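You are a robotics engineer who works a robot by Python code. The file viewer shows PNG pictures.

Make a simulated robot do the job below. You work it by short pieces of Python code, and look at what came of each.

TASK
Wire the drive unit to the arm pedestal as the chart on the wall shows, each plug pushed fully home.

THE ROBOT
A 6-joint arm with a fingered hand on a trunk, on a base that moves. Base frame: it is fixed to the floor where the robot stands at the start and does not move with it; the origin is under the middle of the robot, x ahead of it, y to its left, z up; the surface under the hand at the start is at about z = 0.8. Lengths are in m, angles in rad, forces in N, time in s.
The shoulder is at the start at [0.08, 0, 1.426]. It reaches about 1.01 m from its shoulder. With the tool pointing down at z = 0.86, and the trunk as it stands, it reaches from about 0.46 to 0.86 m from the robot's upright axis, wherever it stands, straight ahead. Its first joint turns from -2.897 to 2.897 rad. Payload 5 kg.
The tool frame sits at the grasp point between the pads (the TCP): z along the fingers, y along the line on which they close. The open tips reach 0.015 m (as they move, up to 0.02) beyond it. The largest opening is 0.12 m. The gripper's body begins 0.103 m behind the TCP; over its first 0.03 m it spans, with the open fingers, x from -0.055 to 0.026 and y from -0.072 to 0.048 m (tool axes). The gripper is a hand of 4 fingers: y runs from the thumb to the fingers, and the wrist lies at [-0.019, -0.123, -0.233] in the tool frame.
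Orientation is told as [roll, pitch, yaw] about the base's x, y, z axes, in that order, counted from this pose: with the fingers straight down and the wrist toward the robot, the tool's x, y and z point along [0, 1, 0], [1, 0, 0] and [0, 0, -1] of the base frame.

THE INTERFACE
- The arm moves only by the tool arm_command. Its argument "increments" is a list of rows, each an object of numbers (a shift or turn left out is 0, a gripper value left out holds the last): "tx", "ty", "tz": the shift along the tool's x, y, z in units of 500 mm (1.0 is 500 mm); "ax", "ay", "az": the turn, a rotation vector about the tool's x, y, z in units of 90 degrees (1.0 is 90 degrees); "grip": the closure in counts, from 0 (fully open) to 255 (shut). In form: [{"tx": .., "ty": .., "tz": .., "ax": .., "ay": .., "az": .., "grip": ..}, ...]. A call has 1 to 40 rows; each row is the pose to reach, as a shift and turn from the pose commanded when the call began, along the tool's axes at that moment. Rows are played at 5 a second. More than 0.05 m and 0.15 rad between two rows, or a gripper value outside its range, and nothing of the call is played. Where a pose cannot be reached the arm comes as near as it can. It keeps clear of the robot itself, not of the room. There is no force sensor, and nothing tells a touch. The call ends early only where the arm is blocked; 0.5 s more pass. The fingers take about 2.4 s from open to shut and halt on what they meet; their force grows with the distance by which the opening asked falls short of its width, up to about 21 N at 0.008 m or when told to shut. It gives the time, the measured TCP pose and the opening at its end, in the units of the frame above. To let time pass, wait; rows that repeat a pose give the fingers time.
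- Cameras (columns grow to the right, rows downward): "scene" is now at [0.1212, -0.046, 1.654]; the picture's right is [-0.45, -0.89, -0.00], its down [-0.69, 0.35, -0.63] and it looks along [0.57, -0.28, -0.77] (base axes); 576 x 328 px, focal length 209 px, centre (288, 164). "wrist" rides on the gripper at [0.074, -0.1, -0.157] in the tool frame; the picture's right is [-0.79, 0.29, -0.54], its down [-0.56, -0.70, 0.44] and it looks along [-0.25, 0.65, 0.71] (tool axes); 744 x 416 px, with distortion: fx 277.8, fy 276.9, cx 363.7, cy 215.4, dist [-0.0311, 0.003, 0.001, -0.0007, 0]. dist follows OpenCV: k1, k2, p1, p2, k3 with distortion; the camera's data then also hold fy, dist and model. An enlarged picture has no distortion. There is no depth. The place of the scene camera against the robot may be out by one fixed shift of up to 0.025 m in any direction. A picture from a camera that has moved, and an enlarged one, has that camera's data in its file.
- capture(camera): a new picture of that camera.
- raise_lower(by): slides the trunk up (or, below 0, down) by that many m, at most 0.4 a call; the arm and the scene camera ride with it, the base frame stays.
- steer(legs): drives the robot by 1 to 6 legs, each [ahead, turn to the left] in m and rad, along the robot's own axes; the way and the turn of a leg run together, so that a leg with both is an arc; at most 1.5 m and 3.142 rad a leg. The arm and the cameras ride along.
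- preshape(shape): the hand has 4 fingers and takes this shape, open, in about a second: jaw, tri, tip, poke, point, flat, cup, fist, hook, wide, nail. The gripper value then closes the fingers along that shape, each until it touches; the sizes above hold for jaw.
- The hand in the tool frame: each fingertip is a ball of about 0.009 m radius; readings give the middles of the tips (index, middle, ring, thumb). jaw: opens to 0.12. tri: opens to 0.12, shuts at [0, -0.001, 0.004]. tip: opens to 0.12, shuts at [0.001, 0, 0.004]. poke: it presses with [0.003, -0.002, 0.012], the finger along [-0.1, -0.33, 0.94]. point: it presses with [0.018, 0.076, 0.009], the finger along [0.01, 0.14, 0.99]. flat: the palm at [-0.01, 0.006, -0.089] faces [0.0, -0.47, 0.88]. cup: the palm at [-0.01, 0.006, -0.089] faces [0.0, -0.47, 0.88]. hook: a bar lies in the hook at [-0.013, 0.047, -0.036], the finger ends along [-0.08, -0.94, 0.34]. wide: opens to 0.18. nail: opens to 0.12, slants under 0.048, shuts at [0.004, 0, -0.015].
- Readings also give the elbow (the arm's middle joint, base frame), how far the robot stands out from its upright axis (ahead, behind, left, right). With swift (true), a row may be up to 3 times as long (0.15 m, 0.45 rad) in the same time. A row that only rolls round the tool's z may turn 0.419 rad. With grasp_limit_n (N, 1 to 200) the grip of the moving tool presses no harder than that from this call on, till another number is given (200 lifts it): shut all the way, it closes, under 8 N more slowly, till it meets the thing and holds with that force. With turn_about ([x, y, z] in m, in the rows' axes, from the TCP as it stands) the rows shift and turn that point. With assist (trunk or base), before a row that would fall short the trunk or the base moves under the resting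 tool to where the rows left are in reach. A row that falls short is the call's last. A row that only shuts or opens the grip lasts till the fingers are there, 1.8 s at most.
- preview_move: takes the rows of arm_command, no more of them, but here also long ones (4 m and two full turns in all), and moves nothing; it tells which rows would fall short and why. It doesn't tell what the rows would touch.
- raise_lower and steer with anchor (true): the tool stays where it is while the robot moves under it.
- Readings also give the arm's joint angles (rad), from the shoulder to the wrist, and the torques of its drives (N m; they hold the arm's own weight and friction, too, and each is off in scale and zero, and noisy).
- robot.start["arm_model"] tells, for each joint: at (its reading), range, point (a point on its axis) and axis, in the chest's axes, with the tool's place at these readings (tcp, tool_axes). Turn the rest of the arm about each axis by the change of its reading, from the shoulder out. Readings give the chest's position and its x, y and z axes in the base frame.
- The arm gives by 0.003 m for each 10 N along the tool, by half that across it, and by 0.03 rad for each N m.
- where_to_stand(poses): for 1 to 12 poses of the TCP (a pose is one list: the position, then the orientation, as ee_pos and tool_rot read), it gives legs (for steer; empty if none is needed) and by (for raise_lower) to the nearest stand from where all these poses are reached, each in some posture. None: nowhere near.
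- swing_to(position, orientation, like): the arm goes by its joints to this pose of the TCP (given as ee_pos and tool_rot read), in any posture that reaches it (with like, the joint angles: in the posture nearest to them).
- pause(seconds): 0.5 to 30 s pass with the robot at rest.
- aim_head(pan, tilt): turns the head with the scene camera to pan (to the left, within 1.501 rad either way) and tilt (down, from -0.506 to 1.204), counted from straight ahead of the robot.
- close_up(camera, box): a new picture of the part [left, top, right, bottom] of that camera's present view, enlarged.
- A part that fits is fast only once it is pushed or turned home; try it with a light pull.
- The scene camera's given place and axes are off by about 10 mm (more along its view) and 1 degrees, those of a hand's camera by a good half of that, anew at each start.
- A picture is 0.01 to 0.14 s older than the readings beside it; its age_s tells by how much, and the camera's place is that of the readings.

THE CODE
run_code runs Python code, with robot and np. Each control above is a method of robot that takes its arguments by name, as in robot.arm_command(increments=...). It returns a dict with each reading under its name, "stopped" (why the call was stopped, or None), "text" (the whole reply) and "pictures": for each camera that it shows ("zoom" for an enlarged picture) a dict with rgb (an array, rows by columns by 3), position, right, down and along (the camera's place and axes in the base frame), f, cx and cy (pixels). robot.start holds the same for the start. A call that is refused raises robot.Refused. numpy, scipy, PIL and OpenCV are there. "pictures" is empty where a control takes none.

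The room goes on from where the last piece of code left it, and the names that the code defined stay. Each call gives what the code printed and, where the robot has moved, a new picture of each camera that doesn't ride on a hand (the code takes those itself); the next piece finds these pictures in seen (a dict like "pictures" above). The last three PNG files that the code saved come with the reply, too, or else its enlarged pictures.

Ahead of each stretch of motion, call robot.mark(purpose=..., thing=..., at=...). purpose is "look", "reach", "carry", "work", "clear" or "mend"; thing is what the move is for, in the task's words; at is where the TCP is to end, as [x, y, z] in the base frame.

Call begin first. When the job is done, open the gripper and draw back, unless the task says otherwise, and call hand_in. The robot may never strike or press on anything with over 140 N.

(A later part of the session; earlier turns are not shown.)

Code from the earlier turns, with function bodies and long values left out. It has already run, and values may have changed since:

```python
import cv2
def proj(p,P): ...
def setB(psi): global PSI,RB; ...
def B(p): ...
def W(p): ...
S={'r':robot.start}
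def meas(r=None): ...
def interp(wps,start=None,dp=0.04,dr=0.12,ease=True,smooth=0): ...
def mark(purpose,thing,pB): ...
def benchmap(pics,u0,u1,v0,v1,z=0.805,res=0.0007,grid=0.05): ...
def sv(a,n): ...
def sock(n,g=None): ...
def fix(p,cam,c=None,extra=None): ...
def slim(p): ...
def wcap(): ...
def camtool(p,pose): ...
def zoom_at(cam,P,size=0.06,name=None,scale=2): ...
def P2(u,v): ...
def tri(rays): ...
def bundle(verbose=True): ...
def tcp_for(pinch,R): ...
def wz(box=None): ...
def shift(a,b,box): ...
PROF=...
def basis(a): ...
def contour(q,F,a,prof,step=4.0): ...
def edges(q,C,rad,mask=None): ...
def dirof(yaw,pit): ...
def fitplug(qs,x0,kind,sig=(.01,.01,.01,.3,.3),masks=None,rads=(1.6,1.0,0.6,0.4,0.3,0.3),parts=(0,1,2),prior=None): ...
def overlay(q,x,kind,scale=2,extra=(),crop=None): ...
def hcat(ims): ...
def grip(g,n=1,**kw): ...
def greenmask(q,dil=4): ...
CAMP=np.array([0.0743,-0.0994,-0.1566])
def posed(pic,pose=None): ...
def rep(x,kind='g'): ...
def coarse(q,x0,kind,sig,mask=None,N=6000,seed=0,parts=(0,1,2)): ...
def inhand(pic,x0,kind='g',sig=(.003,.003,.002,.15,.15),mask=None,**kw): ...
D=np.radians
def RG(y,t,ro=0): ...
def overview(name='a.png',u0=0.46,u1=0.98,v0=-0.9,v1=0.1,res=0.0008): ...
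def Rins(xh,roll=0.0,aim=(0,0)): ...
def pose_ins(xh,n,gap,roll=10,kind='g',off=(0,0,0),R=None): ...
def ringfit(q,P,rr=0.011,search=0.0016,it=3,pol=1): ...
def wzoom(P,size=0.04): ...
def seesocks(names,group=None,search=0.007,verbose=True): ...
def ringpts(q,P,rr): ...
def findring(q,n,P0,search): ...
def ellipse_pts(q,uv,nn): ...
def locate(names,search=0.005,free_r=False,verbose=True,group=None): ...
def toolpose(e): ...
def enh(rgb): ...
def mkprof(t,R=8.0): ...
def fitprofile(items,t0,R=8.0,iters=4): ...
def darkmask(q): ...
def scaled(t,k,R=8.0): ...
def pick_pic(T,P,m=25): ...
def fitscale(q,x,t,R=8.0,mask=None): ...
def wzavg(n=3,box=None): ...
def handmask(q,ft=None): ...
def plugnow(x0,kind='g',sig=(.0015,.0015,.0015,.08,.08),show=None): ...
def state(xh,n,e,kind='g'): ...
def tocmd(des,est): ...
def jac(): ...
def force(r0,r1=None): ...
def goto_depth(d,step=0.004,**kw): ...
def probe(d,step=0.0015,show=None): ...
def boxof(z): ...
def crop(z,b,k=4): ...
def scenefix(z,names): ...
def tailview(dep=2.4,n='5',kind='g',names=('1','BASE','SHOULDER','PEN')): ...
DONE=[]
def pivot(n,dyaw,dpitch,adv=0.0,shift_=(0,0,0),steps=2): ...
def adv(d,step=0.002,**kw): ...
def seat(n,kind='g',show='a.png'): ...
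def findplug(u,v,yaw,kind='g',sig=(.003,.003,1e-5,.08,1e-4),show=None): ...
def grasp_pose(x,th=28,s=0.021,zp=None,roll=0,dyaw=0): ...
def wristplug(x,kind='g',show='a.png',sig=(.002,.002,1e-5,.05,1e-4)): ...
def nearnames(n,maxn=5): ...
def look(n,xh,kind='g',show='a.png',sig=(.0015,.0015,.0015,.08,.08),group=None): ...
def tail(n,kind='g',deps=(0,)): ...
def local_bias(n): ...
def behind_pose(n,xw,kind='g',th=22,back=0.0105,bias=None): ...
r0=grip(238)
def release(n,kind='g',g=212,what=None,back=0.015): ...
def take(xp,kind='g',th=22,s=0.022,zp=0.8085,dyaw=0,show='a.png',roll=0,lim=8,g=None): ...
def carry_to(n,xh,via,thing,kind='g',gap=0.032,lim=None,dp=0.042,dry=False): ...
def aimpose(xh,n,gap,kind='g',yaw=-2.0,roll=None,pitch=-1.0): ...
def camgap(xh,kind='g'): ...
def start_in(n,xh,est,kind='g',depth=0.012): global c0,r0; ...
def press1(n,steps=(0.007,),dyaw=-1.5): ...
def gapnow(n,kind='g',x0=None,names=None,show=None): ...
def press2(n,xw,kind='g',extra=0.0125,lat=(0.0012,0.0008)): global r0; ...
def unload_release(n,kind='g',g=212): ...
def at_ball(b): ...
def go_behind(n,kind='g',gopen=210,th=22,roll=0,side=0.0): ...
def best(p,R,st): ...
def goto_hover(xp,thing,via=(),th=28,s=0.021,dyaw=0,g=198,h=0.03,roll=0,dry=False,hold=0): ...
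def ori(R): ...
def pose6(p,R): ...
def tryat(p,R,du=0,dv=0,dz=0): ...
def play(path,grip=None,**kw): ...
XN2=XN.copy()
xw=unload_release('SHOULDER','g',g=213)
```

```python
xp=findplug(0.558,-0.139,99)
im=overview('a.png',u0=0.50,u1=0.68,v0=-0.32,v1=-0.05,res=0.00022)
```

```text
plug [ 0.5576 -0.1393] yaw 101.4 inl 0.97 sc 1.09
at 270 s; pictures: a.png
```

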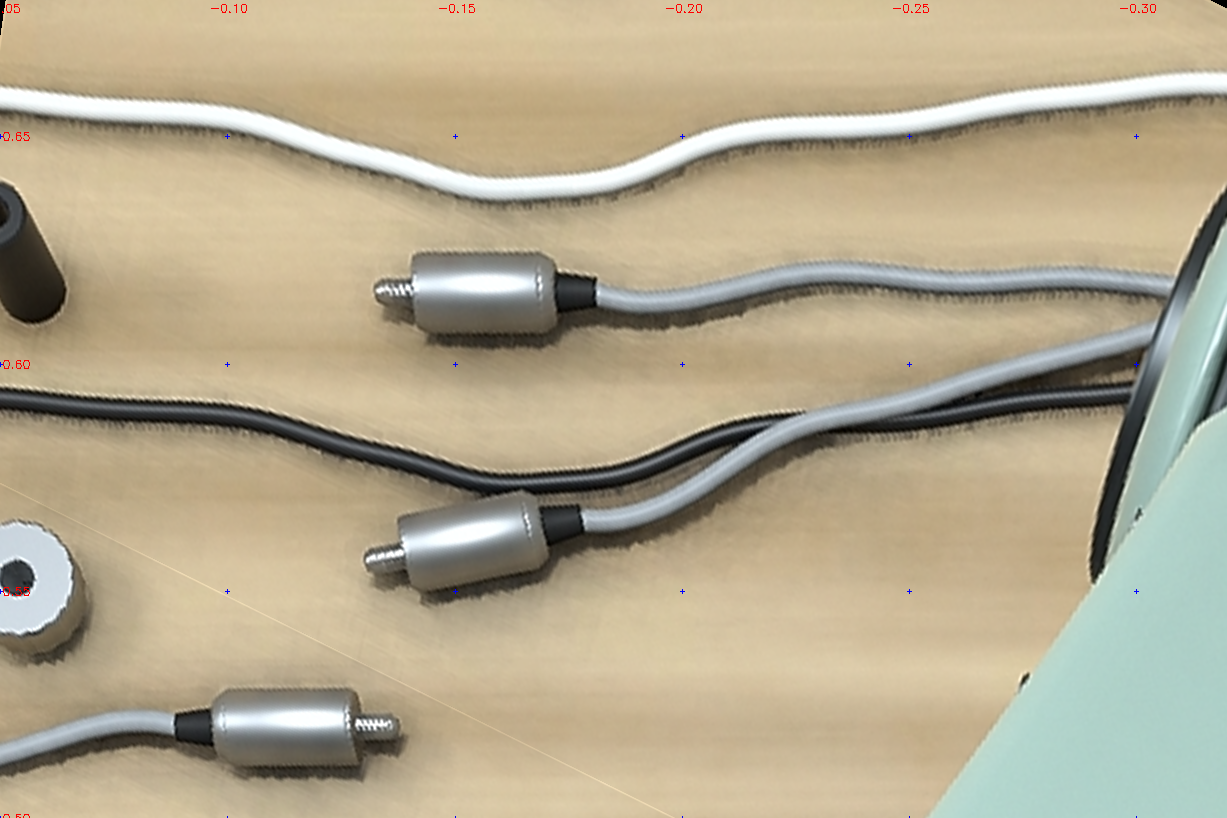

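```python
p,R=S['cmd']
via=[(p+[-0.04,0.02,0.05],RG(5,21,4)),(np.array([0.64,-0.25,0.92]),RG(75,21,0))]
ok=goto_hover(xp+[-0.002,0.001,0,0,0],'left plug of the SHOULDER lead',via=via,th=21,s=0.022,g=198,hold=2)
if ok: xp=wristplug(xp,sig=(.003,.003,1e-5,.03,1e-4))
sv(wzoom(xp[:3]+[0.015,-0.02,0],0.07)['rgb'],'b.png')
```

```text
rows 19 min margin 0.36 max joint step 0.17 end q [ 0.2  -0.19  2.03  0.53 -1.34 -0.26]
t 274.2 at [ 0.5591 -0.1594  0.823 ] err mm [ 0.5 -0.9  0. ] mrad [-1.9 -3.4 -1.4] open 0.0263
wrist plug [ 0.5581 -0.1374] yaw 101.6 moved [0.5 1.8] inl 0.99 sc 1.01
at 274 s; pictures: scene, a.png, b.png
```

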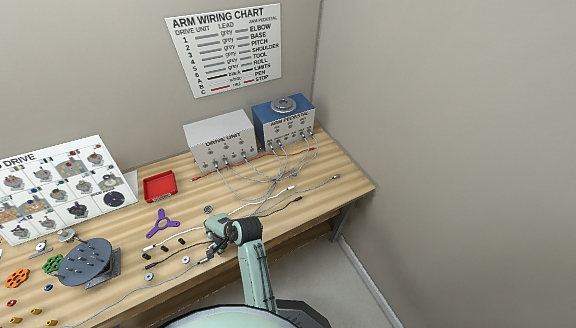

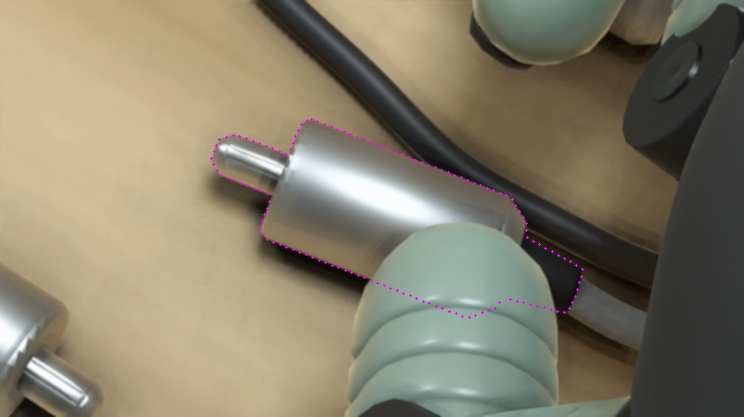

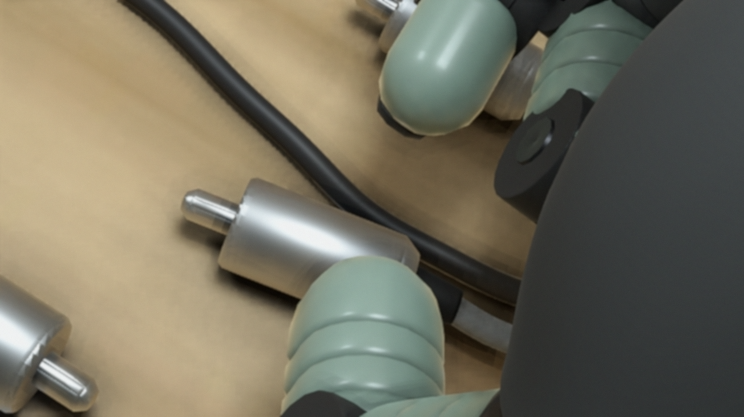

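```python
pg,Rg=grasp_pose(xp,21,0.022,0.8085); yv=np.r_[Rg[:2,1],0]; yv/=np.linalg.norm(yv)
end=pg-0.021*yv+[0,0,0.008]; mark('reach','left plug of the SHOULDER lead',end)
ra=S['r']
play(interp([(pg-0.001*yv+[0,0,0.008],Rg,0.008),(end,Rg,0.007)],ease=False)); print(force(ra).round(1))
xq=xp.copy(); xq[:3]-=0.0155*yv
xp=wristplug(xq,sig=(.003,.003,1e-5,.12,1e-4))
```

```text
t 275.8 at [ 0.541  -0.1613  0.8004] err mm [ 0.4  0.6 -0.1] mrad [-0.9 -3.2  2.5] open 0.0266
[-1.9 -0.8  1.7]
wrist plug [ 0.5422 -0.1443] yaw 111.3 moved [-0.7 -3.7] inl 0.81 sc 1.02
at 276 s; pictures: scene, a.png
```

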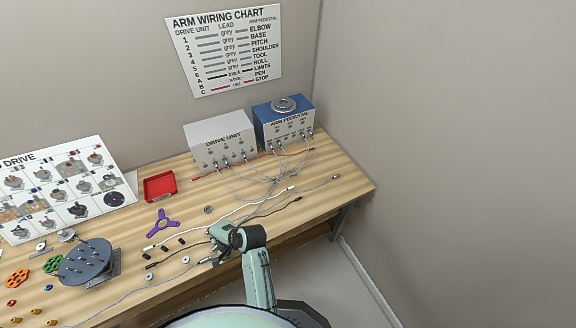

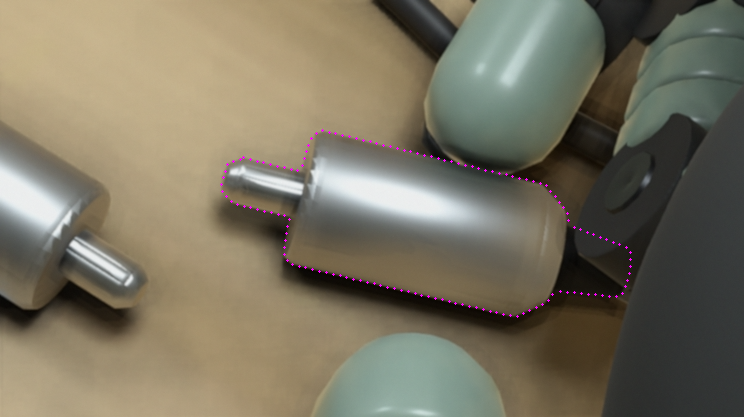

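```python
xh=take(xp,'g',th=21,dyaw=-2,g=202)
```

```text
t 277.2 at [ 0.5512 -0.1624  0.7961] err mm [2.7 1.1 3.6] mrad [-1.9 -8.1  1.4] open 0.0264
  tips [0.0043, 0.0207, -0.0157] [0.0017, -0.0231, -0.0172] F [-1.2 -2.9 -8.1]
t 280.3 open 0.0161 [0.0041, 0.0211, -0.0153] [0.0027, -0.0098, -0.0189] None
t 281.0 open 0.0161 [0.0041, 0.0211, -0.0153] [0.0027, -0.0098, -0.0189] None
  F [-2.3 -2.7 -7.5]
face [23.8  0.3 -6. ] yaw,tilt [-8.7 18.7] pinch s 23.4 off [-1.5 -2.   3.6]
  n 158 inl 0.85 sc 0.80 tips [0.0041, 0.0211, -0.0153] [0.0027, -0.0098, -0.0189]
at 281 s; pictures: scene, a.png
```

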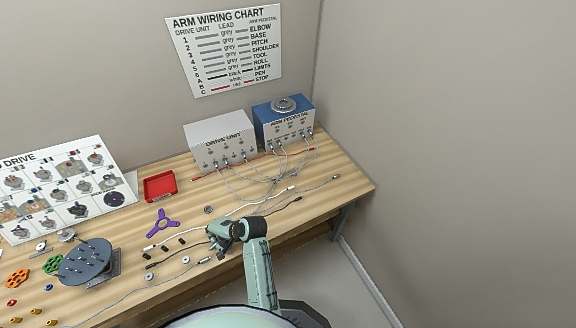

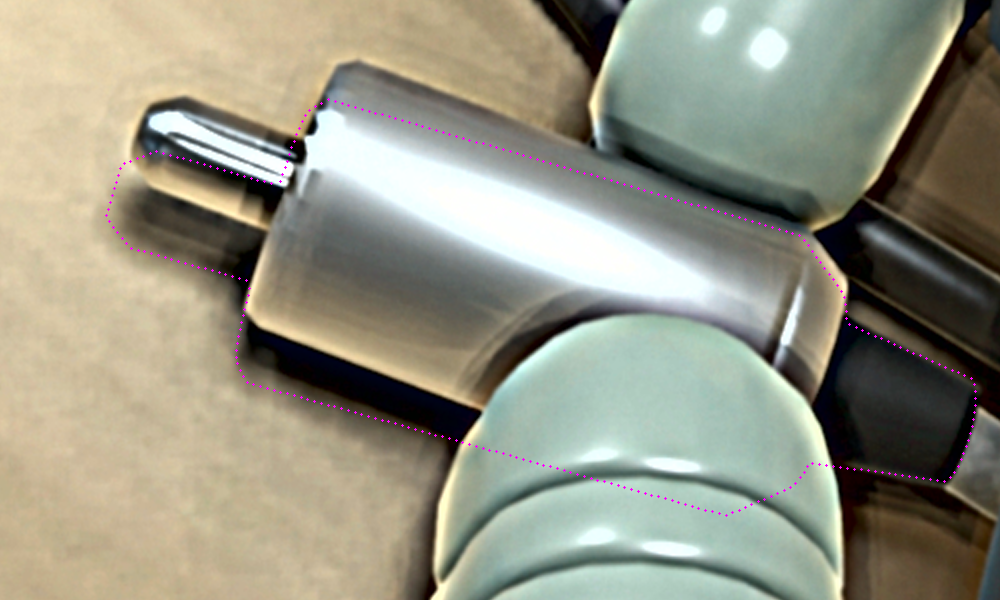

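```python
p,R=meas(); ft=np.array(S['r']['fingertips']); ib=p+R@ft[0]; tb=p+R@ft[3]; print('index ball',ib,'thumb',tb)
z=wzoom(ib,0.05); q=posed(z,(p,R)); 
im=benchmap([q],0.52,0.62,-0.22,-0.10,z=0.8035,res=0.00012)
for c,col in((ib,(255,0,0)),(tb,(0,0,255))):
    cv2.circle(im,(int((-0.10-c[1])/0.00012),int((0.62-c[0])/0.00012)),int(0.009/0.00012),col,1)
sv(im,'a.png')
```

```text
index ball [ 0.57255437 -0.15664751  0.81170772] thumb [ 0.54425034 -0.16935836  0.81436224]
at 281 s; pictures: a.png
```

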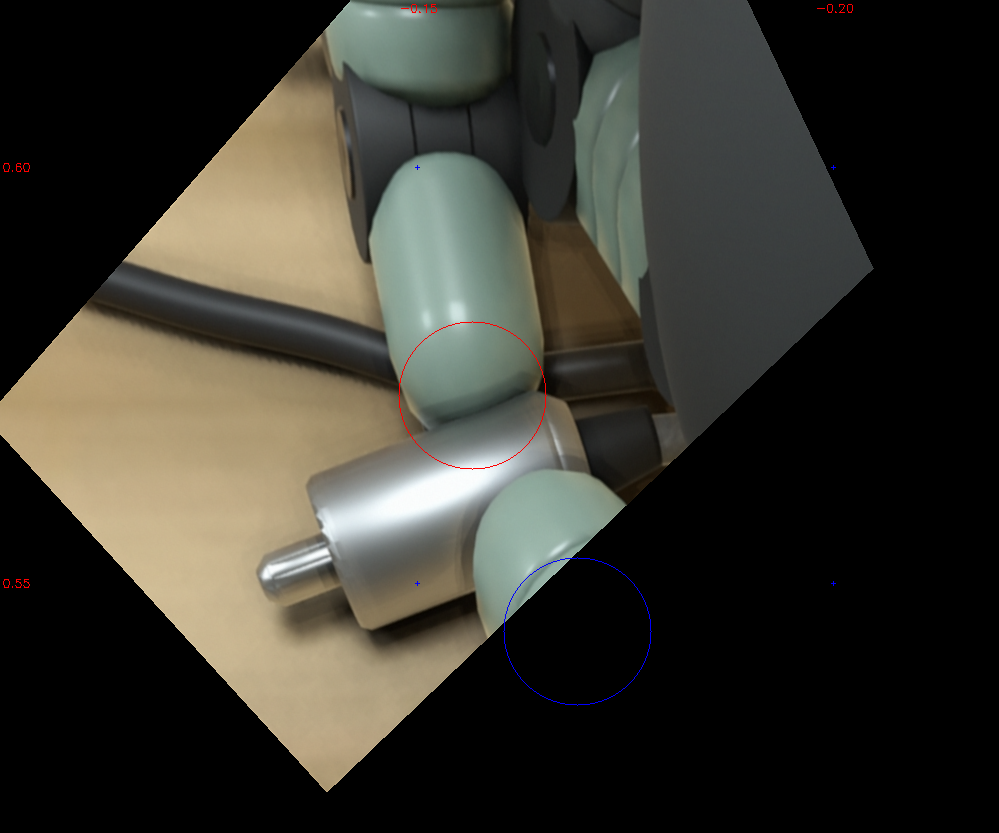

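```python
p,R=S['cmd']; yv=np.r_[R[:2,1],0]; yv/=np.linalg.norm(yv)
mark('carry','grey lead plug to socket 4',p-0.006*yv+[0,0,0.016])
play([(p+0.002*yv+[0,0,0.005],R),(p+[0,0,0.007],R),(p-0.003*yv+[0,0,0.011],R),(p-0.006*yv+[0,0,0.016],R)],grip=255,grasp_limit_n=10)
xh=plugnow(XN2,'g',sig=(.002,.003,.002,.1,.1),show='a.png')
```

```text
t 282.3 at [ 0.5438 -0.1651  0.8075] err mm [ 1.   0.3 -1. ] mrad [-2.4 -0.8 -1.6] open 0.0129
face [23.3  4.6 -3. ] yaw,tilt [-1.1 22.2] pinch s 23.2 off [-2.2  0.6  5.5]
  n 167 inl 0.96 sc 0.92 tips [0.0054, 0.0185, -0.0157] [0.0027, -0.0098, -0.0189]
at 282 s; pictures: scene, a.png
```

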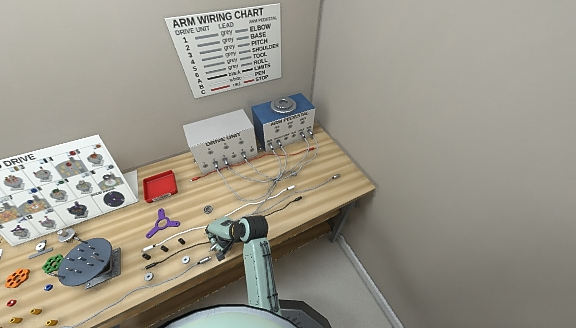

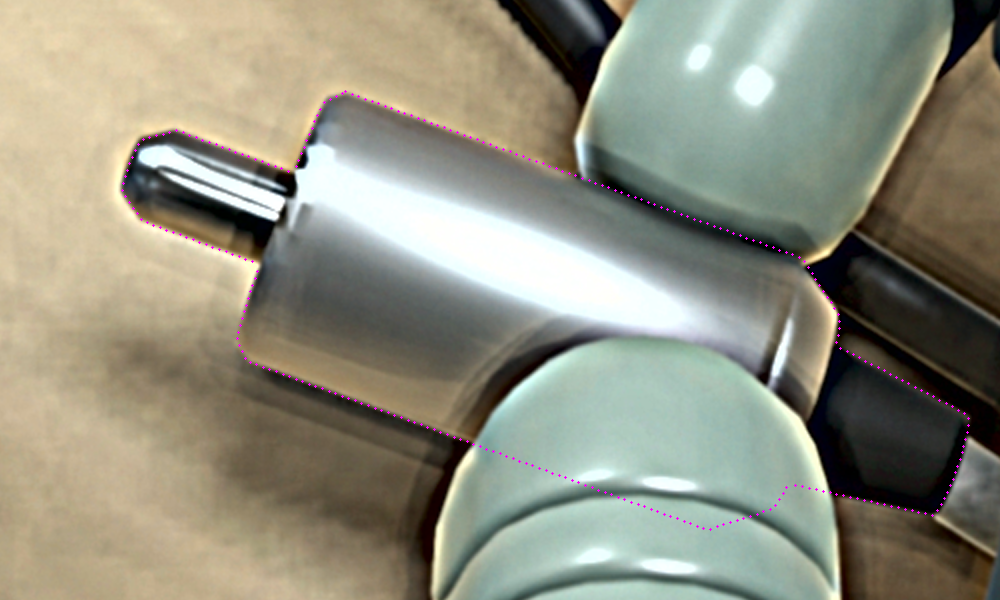

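```python
p,R=meas()
z=wzoom(np.array([0.572,-0.157,0.805]),0.06); q=posed(z,(p,R)); 
a=benchmap([q],0.52,0.62,-0.22,-0.10,z=0.8035,res=0.00012)
sv(a,'a.png')
sv(zoom_at('scene',np.array([0.57,-0.15,0.81]),0.09)['rgb'],'b.png')
```

```text
at 282 s; pictures: a.png, b.png
```

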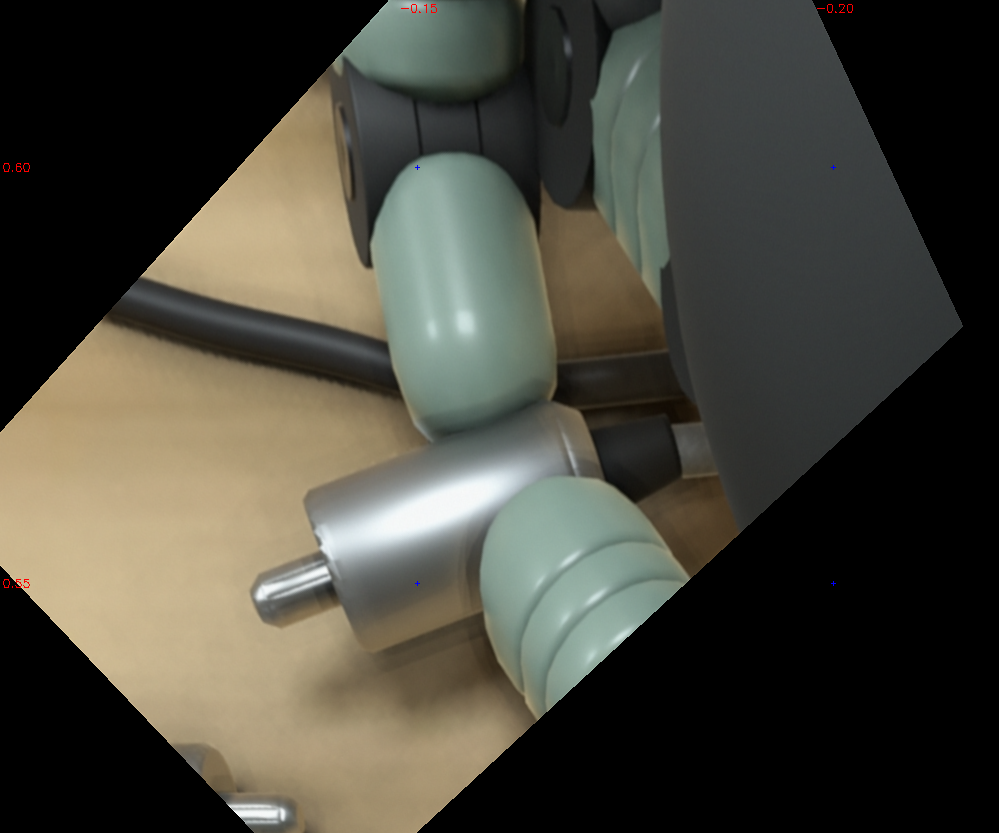

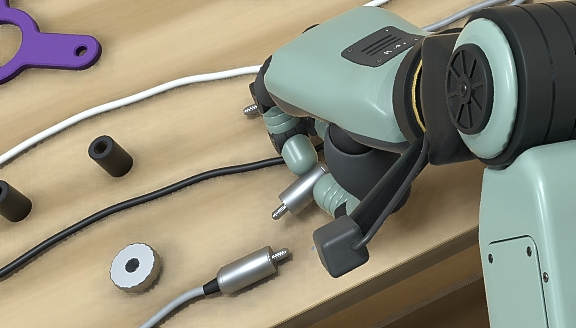

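```python
p,R=meas()
zs=zoom_at('scene',p+R@np.array([0,0,-0.03]),0.06); qs_=fix(zs,'scene')
wf=robot.capture(camera='wrist')['pictures']['wrist']
zw=robot.close_up(camera='wrist',box=[300,130,560,380])['pictures']['zoom']; qw_=posed(zw,(p,R))
a=cv2.resize(enh(qs_['rgb']),None,fx=2,fy=2,interpolation=cv2.INTER_CUBIC)
for t in (ft[0],ft[3]):
    pass
ft=np.array(S['r']['fingertips'])
b=qw_['rgb'].copy(); b=(255*(b/255.)**0.6).astype(np.uint8); b=cv2.resize(b,None,fx=2,fy=2,interpolation=cv2.INTER_CUBIC)
for t in (ft[0],ft[3]):
    uv=proj(qs_,W(p+R@t)); cv2.drawMarker(a,(int(uv[0]*2+.5),int(uv[1]*2+.5)),(255,0,0),cv2.MARKER_CROSS,9,1)
    uv=proj(qw_,W(p+R@t)); cv2.drawMarker(b,(int(uv[0]*2+.5),int(uv[1]*2+.5)),(255,0,0),cv2.MARKER_CROSS,9,1)
sv(a,'a.png'); sv(b,'b.png'); print(a.shape,b.shape)
```

```text
(656, 1152, 3) (834, 1488, 3)
at 282 s; pictures: a.png, b.png
```

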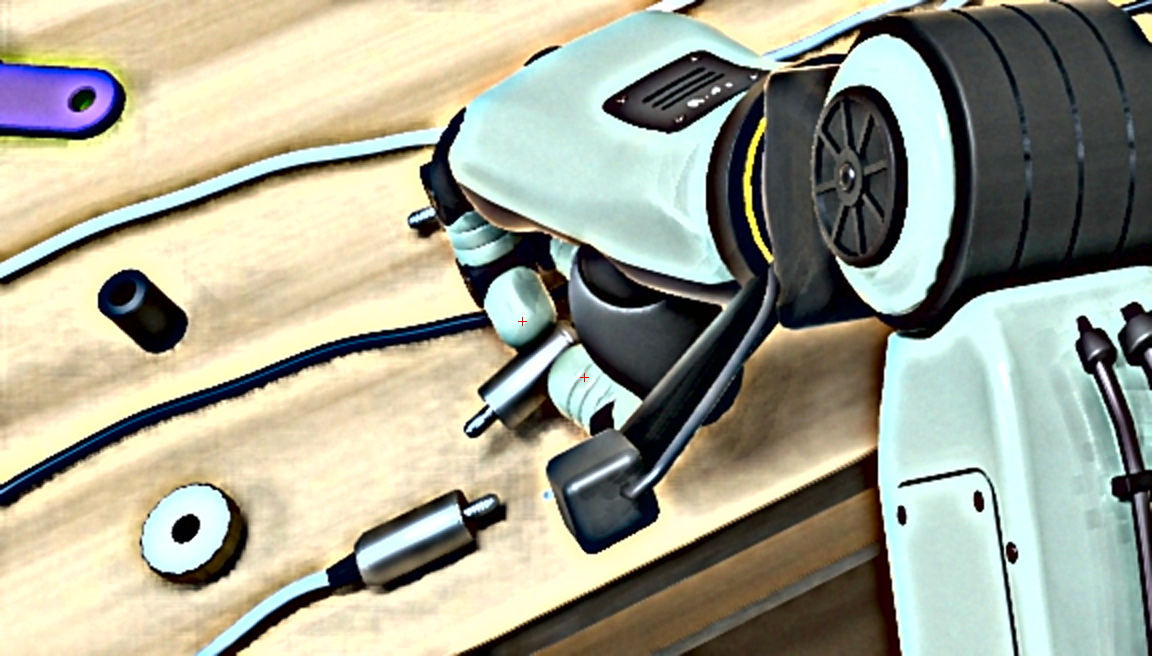

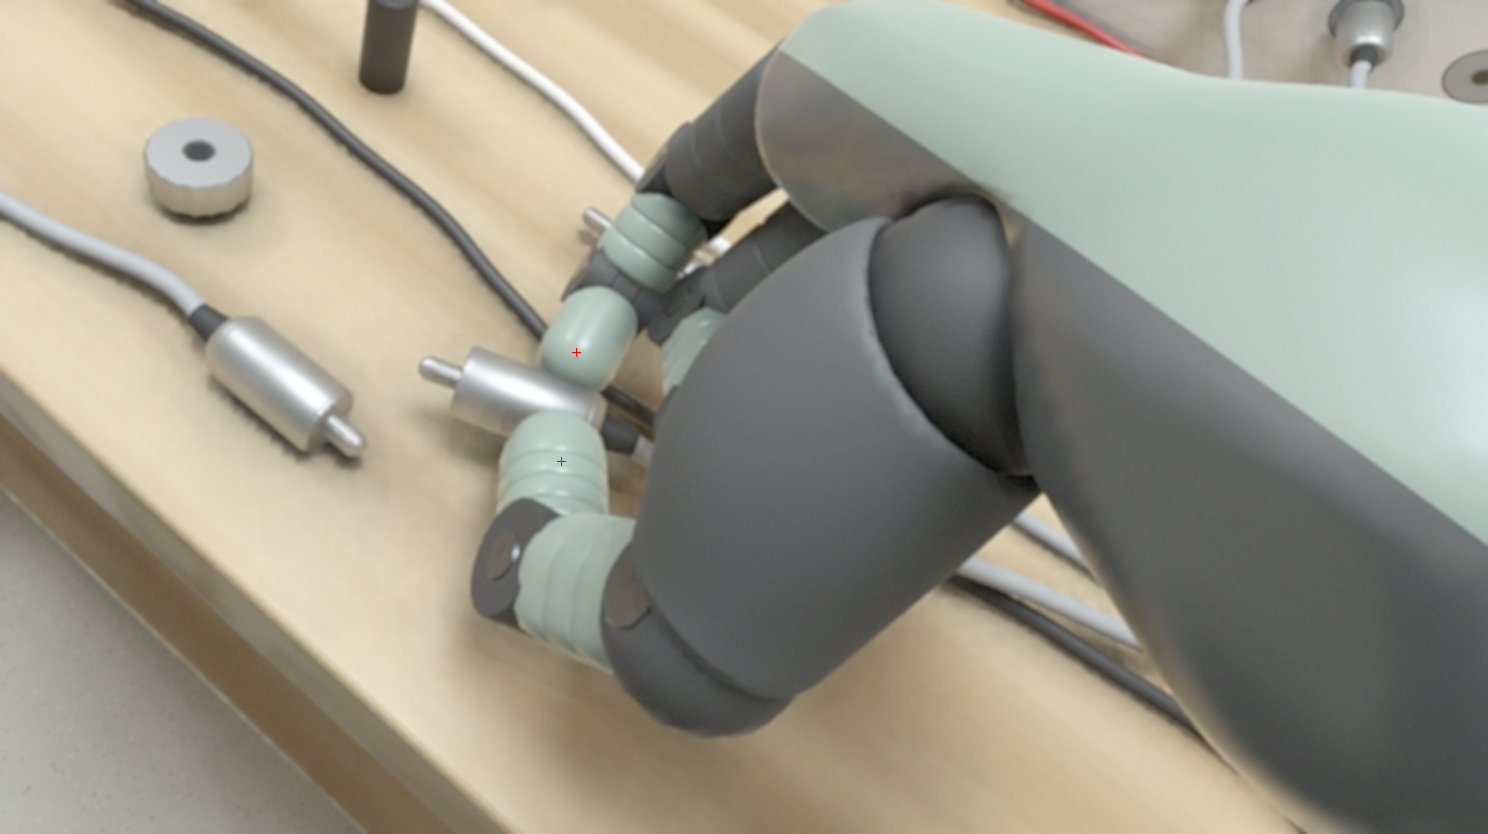

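```python
def rayT(q,uv):
    d=np.array(q['right'])*(uv[0]-q['cx'])/q['f']+np.array(q['down'])*(uv[1]-q['cy'])/q['f']+np.array(q['along']); d/=np.linalg.norm(d)
    return R.T@(B(q['position'])-p), R.T@(RB.T@d)
def tri(a,b):
    A=np.zeros((3,3)); bb=np.zeros(3)
    for o,d in (a,b): M=np.eye(3)-np.outer(d,d); A+=M; bb+=M@o
    x=np.linalg.solve(A,bb); return x,[np.linalg.norm(np.cross(x-o,d)) for o,d in (a,b)]
print('thumb disc',tri(rayT(qw_,(505/2,552/2)),rayT(qs_,(601/2,420/2))))
print('index DIP centre',tri(rayT(qw_,(615/2,285/2)),rayT(qs_,(510/2,268/2))))
for nm,uv,t in (('thumb',(548/2,570/2),ft[3]),('index',(615/2,285/2),ft[0])):
    o,d=rayT(qw_,uv)
    for s in np.arange(0.145,0.23,0.005):
        x=o+s*d
        if np.linalg.norm(x-t)<0.034: print(nm,round(s,3),((x-t)*1e3).round(1),round(np.linalg.norm(x-t)*1e3,1))
print(qw_['f'])
```

```text
thumb disc (array([-0.01387694, -0.00468994,  0.0295687 ]), [np.float64(0.002846978896675192), np.float64(0.0028469788966752297)])
index DIP centre (array([ 0.00561995,  0.02947795, -0.02864944]), [np.float64(0.002035631418013392), np.float64(0.002035631418013383)])
thumb 0.155 [  3.2 -28.6 -13.4] 31.7
thumb 0.16 [  1.1 -26.4  -9.5] 28.1
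thumb 0.165 [ -1.1 -24.3  -5.5] 25.0
thumb 0.17 [ -3.3 -22.2  -1.5] 22.5
thumb 0.175 [ -5.5 -20.1   2.4] 20.9
thumb 0.18 [ -7.6 -17.9   6.4] 20.5
thumb 0.185 [ -9.8 -15.8  10.4] 21.3
thumb 0.19 [-12.  -13.7  14.4] 23.2
thumb 0.195 [-14.2 -11.6  18.3] 25.9
thumb 0.2 [-16.3  -9.5  22.3] 29.2
thumb 0.205 [-18.5  -7.3  26.3] 33.0
index 0.17 [ 10.9  -6.5 -29.5] 32.1
index 0.175 [  9.3  -3.1 -26.2] 28.0
index 0.18 [  7.6   0.3 -23. ] 24.2
index 0.185 [  5.9   3.7 -19.7] 20.9
index 0.19 [  4.2   7.1 -16.5] 18.5
index 0.195 [  2.6  10.5 -13.3] 17.1
index 0.2 [  0.9  14.  -10. ] 17.2
index 0.205 [-0.8 17.4 -6.8] 18.7
index 0.21 [-2.5 20.8 -3.5] 21.2
index 0.215 [-4.1 24.2 -0.3] 24.6
index 0.22 [-5.8 27.6  3. ] 28.4
index 0.225 [-7.5 31.1  6.2] 32.5
451.1
at 282 s; pictures: none, as the robot has not moved
```

```python
zw=robot.close_up(camera='wrist',box=[365,225,489,310])['pictures']['zoom']; qw_=posed(zw,(p,R))
b=qw_['rgb'].copy(); b=(255*(b/255.)**0.5).astype(np.uint8); b=cv2.resize(b,None,fx=2,fy=2,interpolation=cv2.INTER_CUBIC)
uv=proj(qw_,W(p+R@ft[3])); cv2.drawMarker(b,(int(uv[0]*2+.5),int(uv[1]*2+.5)),(255,0,0),cv2.MARKER_CROSS,9,1)
sv(b,'a.png'); print(b.shape,qw_['f'])
```

```text
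(834, 1488, 3) 1345.3
at 282 s; pictures: a.png
```

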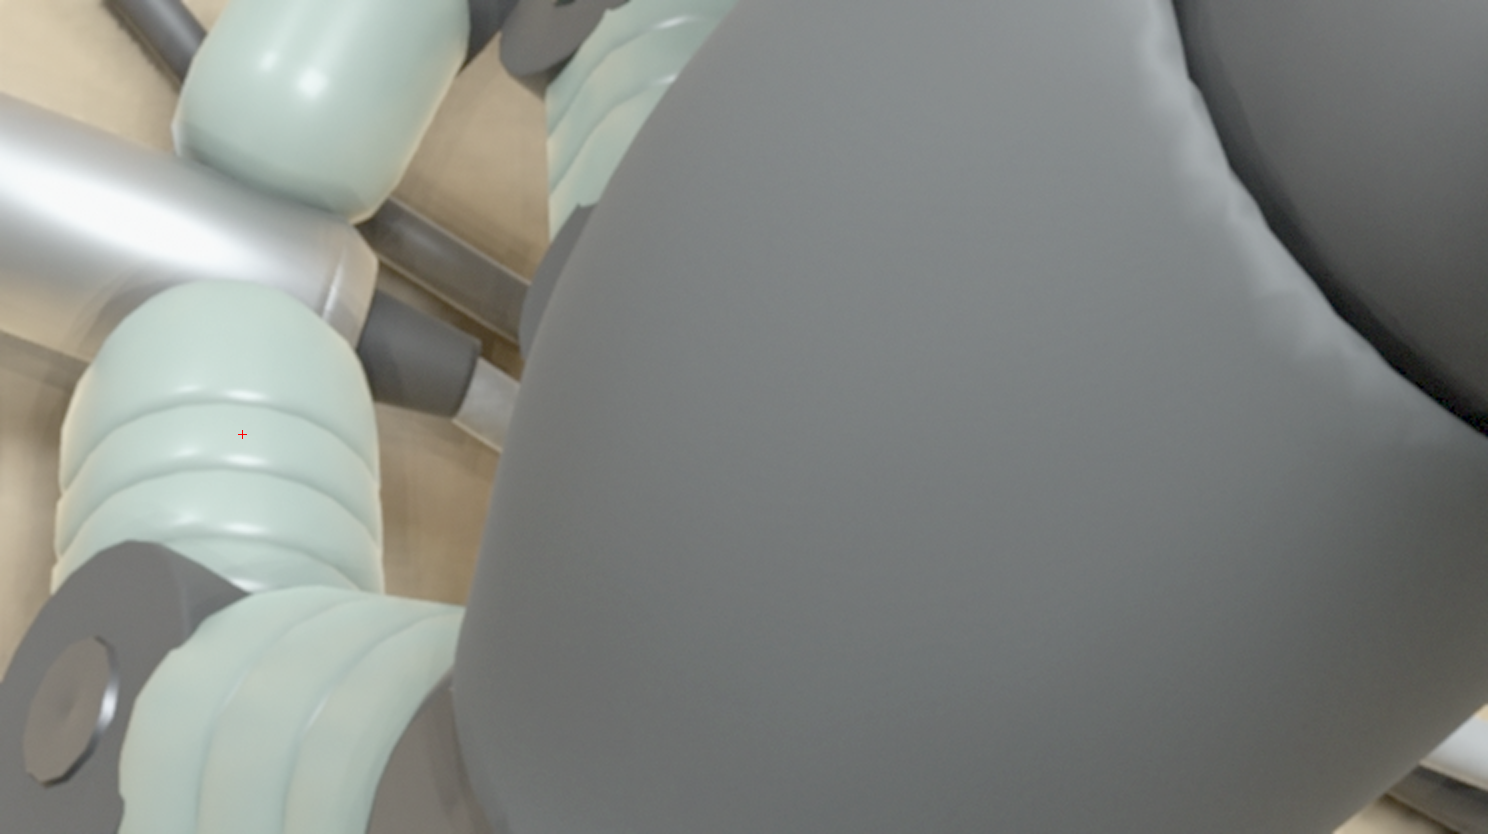

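```python
ROLL=10
p,R=S['cmd']
via=[(p+[0.003,-0.003,0.012],R,0.012),(np.array([0.58,-0.21,0.92]),RG(85,20,2)),(np.array([0.68,-0.30,1.0]),RG(38,19,6)),(np.array([0.785,-0.345,0.96]),RG(6,19,9))]
xg=xh.copy(); xg[4]=D(20.5); xg[1]=0.002
ok=carry_to('4',xg,via,'grey lead plug to socket 4','g',gap=0.032,lim=12)
if ok:
    grip(255,grasp_limit_n=200)
    xh,est=look('4',xg,sig=(.002,.003,.002,.08,.12))
```

```text
rows 23 min margin 0.14 max joint step 0.29 end q [ 0.06  0.72  0.95 -0.49 -1.4   1.73]
t 287.1 at [ 0.8442 -0.3441  0.8432] err mm [ 0.7  1.4 -0.2] mrad [-1.9  4.1  1.8] open 0.011
t 287.7 open 0.0104 [0.0043, 0.0174, -0.0154] [0.0029, -0.009, -0.0165] None
  rings [('4', 60, 0.29), ('B', 59, 0.32), ('C', 60, 0.24), ('A', 50, 0.28)] corr [ 1.  -0.1  0.1  0.7  2.  -2.2] r 11.032 b 0.06
face [23.6  4.9 -3.4] yaw,tilt [-0.3 19.8] pinch s 23.1 off [-1.7  0.8  4.8]
  n 168 inl 0.91 sc 0.94 tips [0.0043, 0.0174, -0.0154] [0.0029, -0.009, -0.0165]
tip-socket [-32.2  -3.9  -0.9] dir deg [-2.8 -0.6] p-cmd [ 1.2  0.2 -0.5] rot [-1.8  3.2  0.7]
at 288 s; pictures: scene, a.png
```

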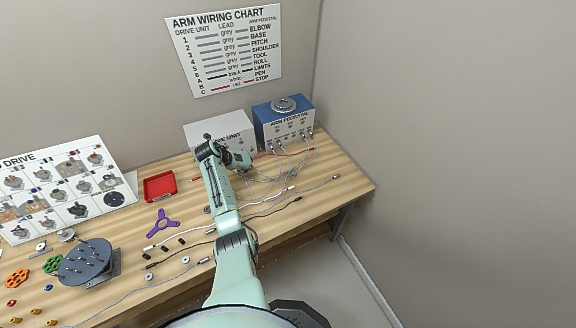

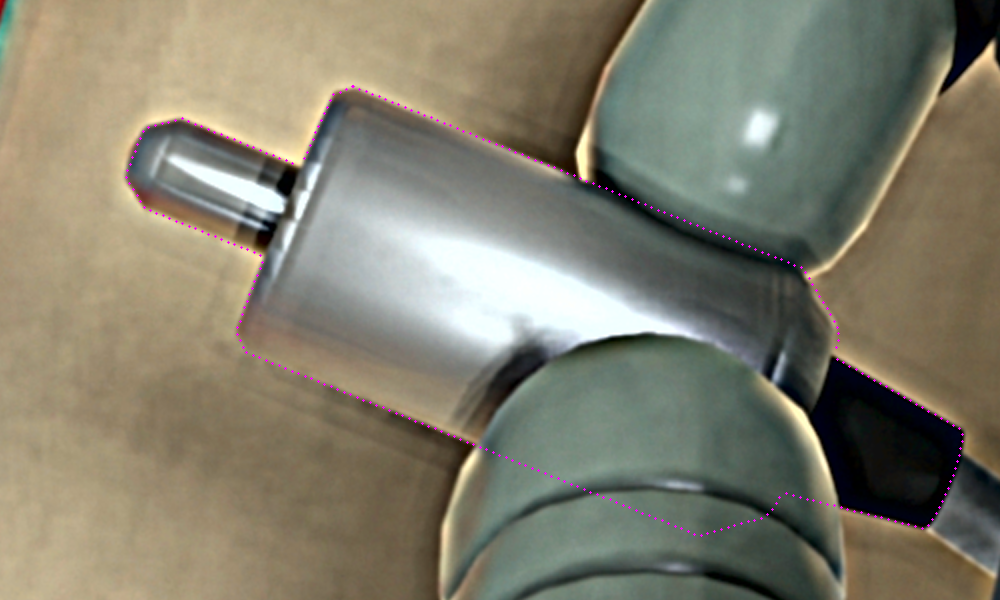

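```python
S['what']='grey lead plug into socket 4'
xh=start_in('4',xh,est,'g',depth=0.011)
w=robot.close_up(camera='wrist',box=[300,130,560,380])['pictures']['zoom']; sv((255*(w['rgb']/255.)**0.6).astype(np.uint8),'a.png')
sv(zoom_at('scene',sock('4')-[0.02,0.0,0],0.08)['rgb'],'b.png')
```

```text
t 288.9 at [ 0.8699 -0.3431  0.8444] err mm [ 1.5 -1.1 -0.1] mrad [-4.5 -2.1 -5.2] open 0.0105
  rings [('4', 59, 0.33), ('B', 60, 0.22), ('C', 60, 0.23), ('A', 41, 0.2)] corr [ 0.3 -0.6  0.2  0.9 -0.9 -1.7] r 11.005 b 0.17
face [23.7  4.6 -3.4] yaw,tilt [-0.5 19.3] pinch s 23.1 off [-1.7  0.6  4.8]
  n 170 inl 0.98 sc 0.94 tips [0.0043, 0.0174, -0.0154] [0.0029, -0.009, -0.0165]
tip-socket [-6.7 -0.3  1.1] dir deg [-2.2 -0.2] p-cmd [ 1.5 -0.3  0.2] rot [-4.1 -2.6 -4.6]
t 290.7 at [ 0.8808 -0.3411  0.8452] err mm [-5.3  0.7  1.8] mrad [-12.6  -3.6 -11.6] open 0.0098
F [12.6 -1.9 -2.5] hand 4.1 [0.0043, 0.0174, -0.0154] [0.0023, -0.0085, -0.0167]
at 291 s; pictures: scene, a.png, b.png
```

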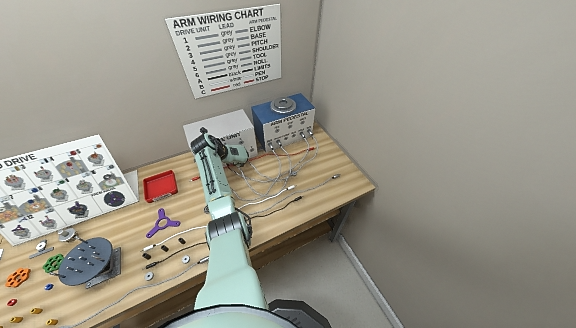

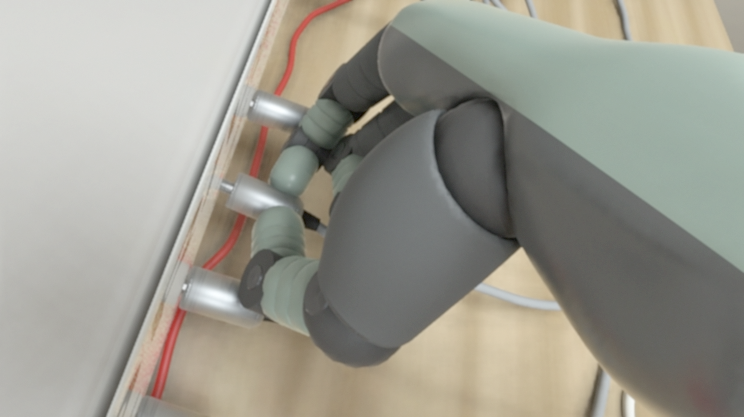

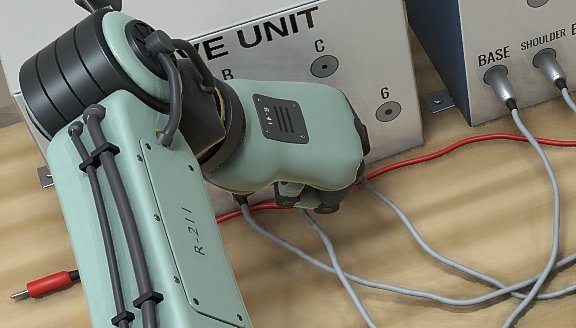

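```python
xw=gapnow('4','g',x0=np.r_[sock('4')-[0.006,0,0],0,0],show='a.png')
w=wzoom(sock('5')-[0.028,-0.012,0],0.035); sv((255*(w['rgb']/255.)**0.6).astype(np.uint8),'b.png')
```

```text
no rings
  face-socket [-4.1  2.9  1.7] yaw,pitch [-3.3  0.4] inl 0.97 s 22.4 off [ 0.1  0.5 -5.3] p-cmd [-3.5  2.6  1.7]
at 291 s; pictures: a.png, b.png
```

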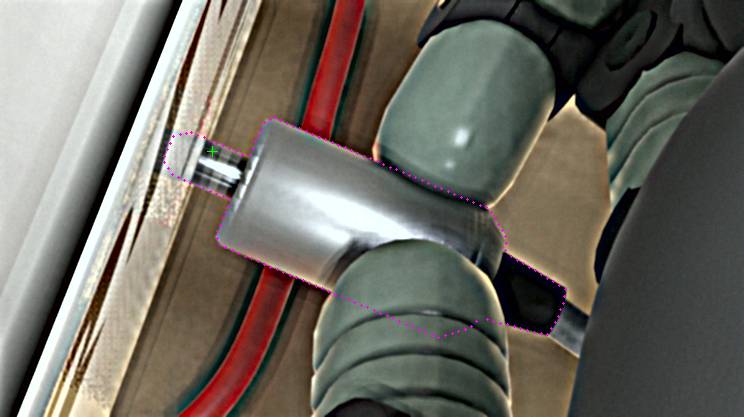

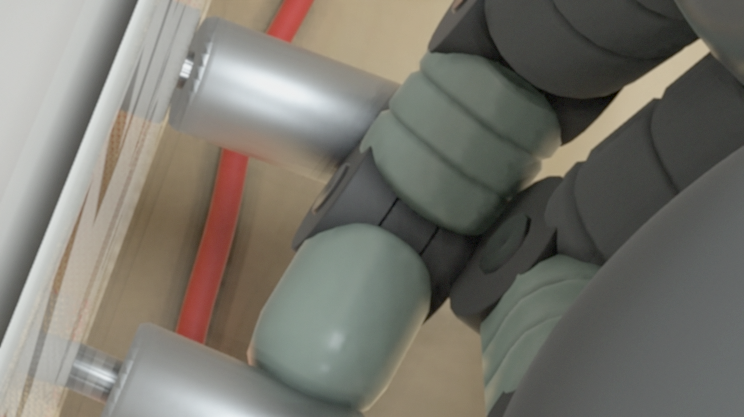

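```python
ims=[]
for n in ('5','4','3','2'):
    try:
        w=wzoom(sock(n)-[0.004,0,0],0.012); im=(255*(w['rgb']/255.)**0.7).astype(np.uint8); 
        q=posed(w,meas()); uv=proj(q,W(sock(n)-[0.004,0,0])); 
        x0=int(np.clip(uv[0]-130,0,744-260)); y0=int(np.clip(uv[1]-130,0,416-260)); im=cv2.resize(im[y0:y0+260,x0:x0+260],None,fx=1.5,fy=1.5,interpolation=cv2.INTER_CUBIC); ims.append(im); print(n,q['f'],uv)
    except Exception as e: print(n,e)
sv(np.hstack(ims),'a.png'); print((meas()[0]+meas()[1]@CAMP).round(4),sock('5'),sock('3'))
```

```text
5 1657.4 [355.53194315 215.86961988]
4 1659.6 [352.81526329 217.02974647]
3 1640.6 [349.91024016 218.24968878]
2 1590.1 [346.54236175 236.88098056]
[ 0.9034 -0.2723  1.0314] [ 0.90683057 -0.39483589  0.85354158] [ 0.90647656 -0.30483589  0.85354158]
at 291 s; pictures: a.png
```

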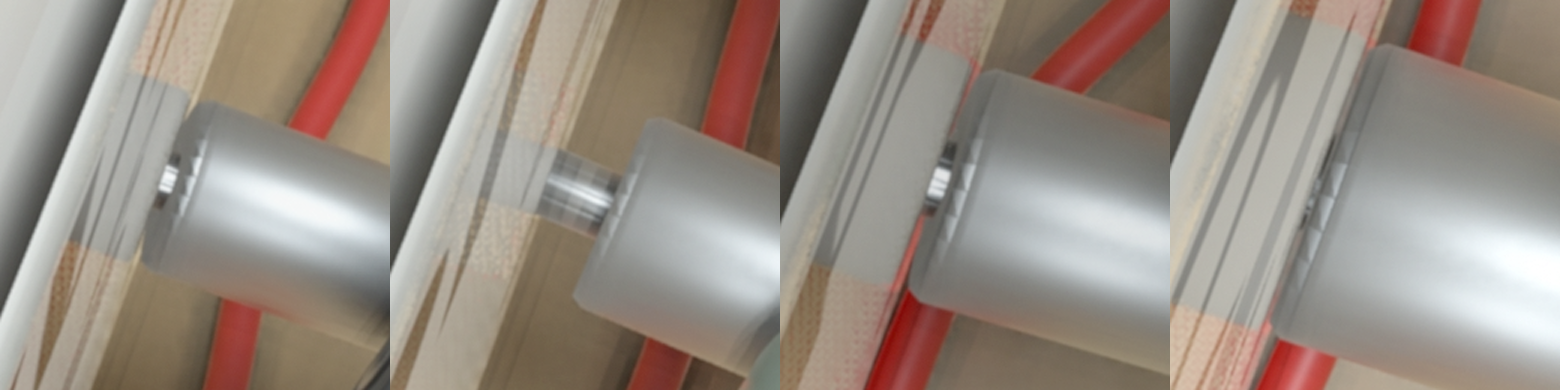

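```python
w=robot.capture(camera='wrist')['pictures']['wrist']; sv(w['rgb'],'a.png')
ims=[]
for n in ('BASE','SHOULDER','PITCH','TOOL'):
    try:
        w=wzoom(sock(n)-[0.004,0,0],0.012); im=(255*(w['rgb']/255.)**0.7).astype(np.uint8); 
        q=posed(w,meas()); uv=proj(q,W(sock(n)-[0.004,0,0])); 
        x0=int(np.clip(uv[0]-65,0,744-130)); y0=int(np.clip(uv[1]-65,0,416-130)); im=cv2.resize(im[y0:y0+130,x0:x0+130],None,fx=3,fy=3,interpolation=cv2.INTER_CUBIC); ims.append(im); print(n,q['f'],uv)
    except Exception as e: print(n,e)
sv(np.hstack(ims),'b.png')
sv(cv2.resize(zoom_at('scene',sock('ELBOW')-[0.02,0.02,0],0.09)['rgb'],None,fx=2.5,fy=2.5,interpolation=cv2.INTER_CUBIC),'c.png')
print(PROF)
```

```text
BASE 1611.9 [360.42410382 215.14756861]
SHOULDER 1596.1 [361.00843746 215.1876462 ]
PITCH 1561.4 [363.8859304  135.76218547]
TOOL 1559.4 [365.25581674  61.78769819]
{'g': [[(np.float64(-8.996143556084748), np.float64(1.4999005443703657)), (np.float64(-7.353593611083855), np.float64(2.6972023152113054)), (0.0, np.float64(2.6972023152113054))], [(0.0, np.float64(7.113030526112863)), (np.float64(0.8549694738871372), 7.968), (np.float64(28.071712086579357), 7.968), (np.float64(31.0423842495853), np.float64(5.71577633952444))], [(np.float64(31.0423842495853), np.float64(4.110845782608066)), (np.float64(39.65061305246692), np.float64(2.9434300142788965))]], 't': [[(-13, 0.8), (-11.8, 1.75), (0, 1.75)], [(0, 5.4), (0.7, 6), (27, 6), (30, 4.3)], [(30, 3.5), (39, 2.7)]]}
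at 291 s; pictures: a.png, b.png, c.png
```

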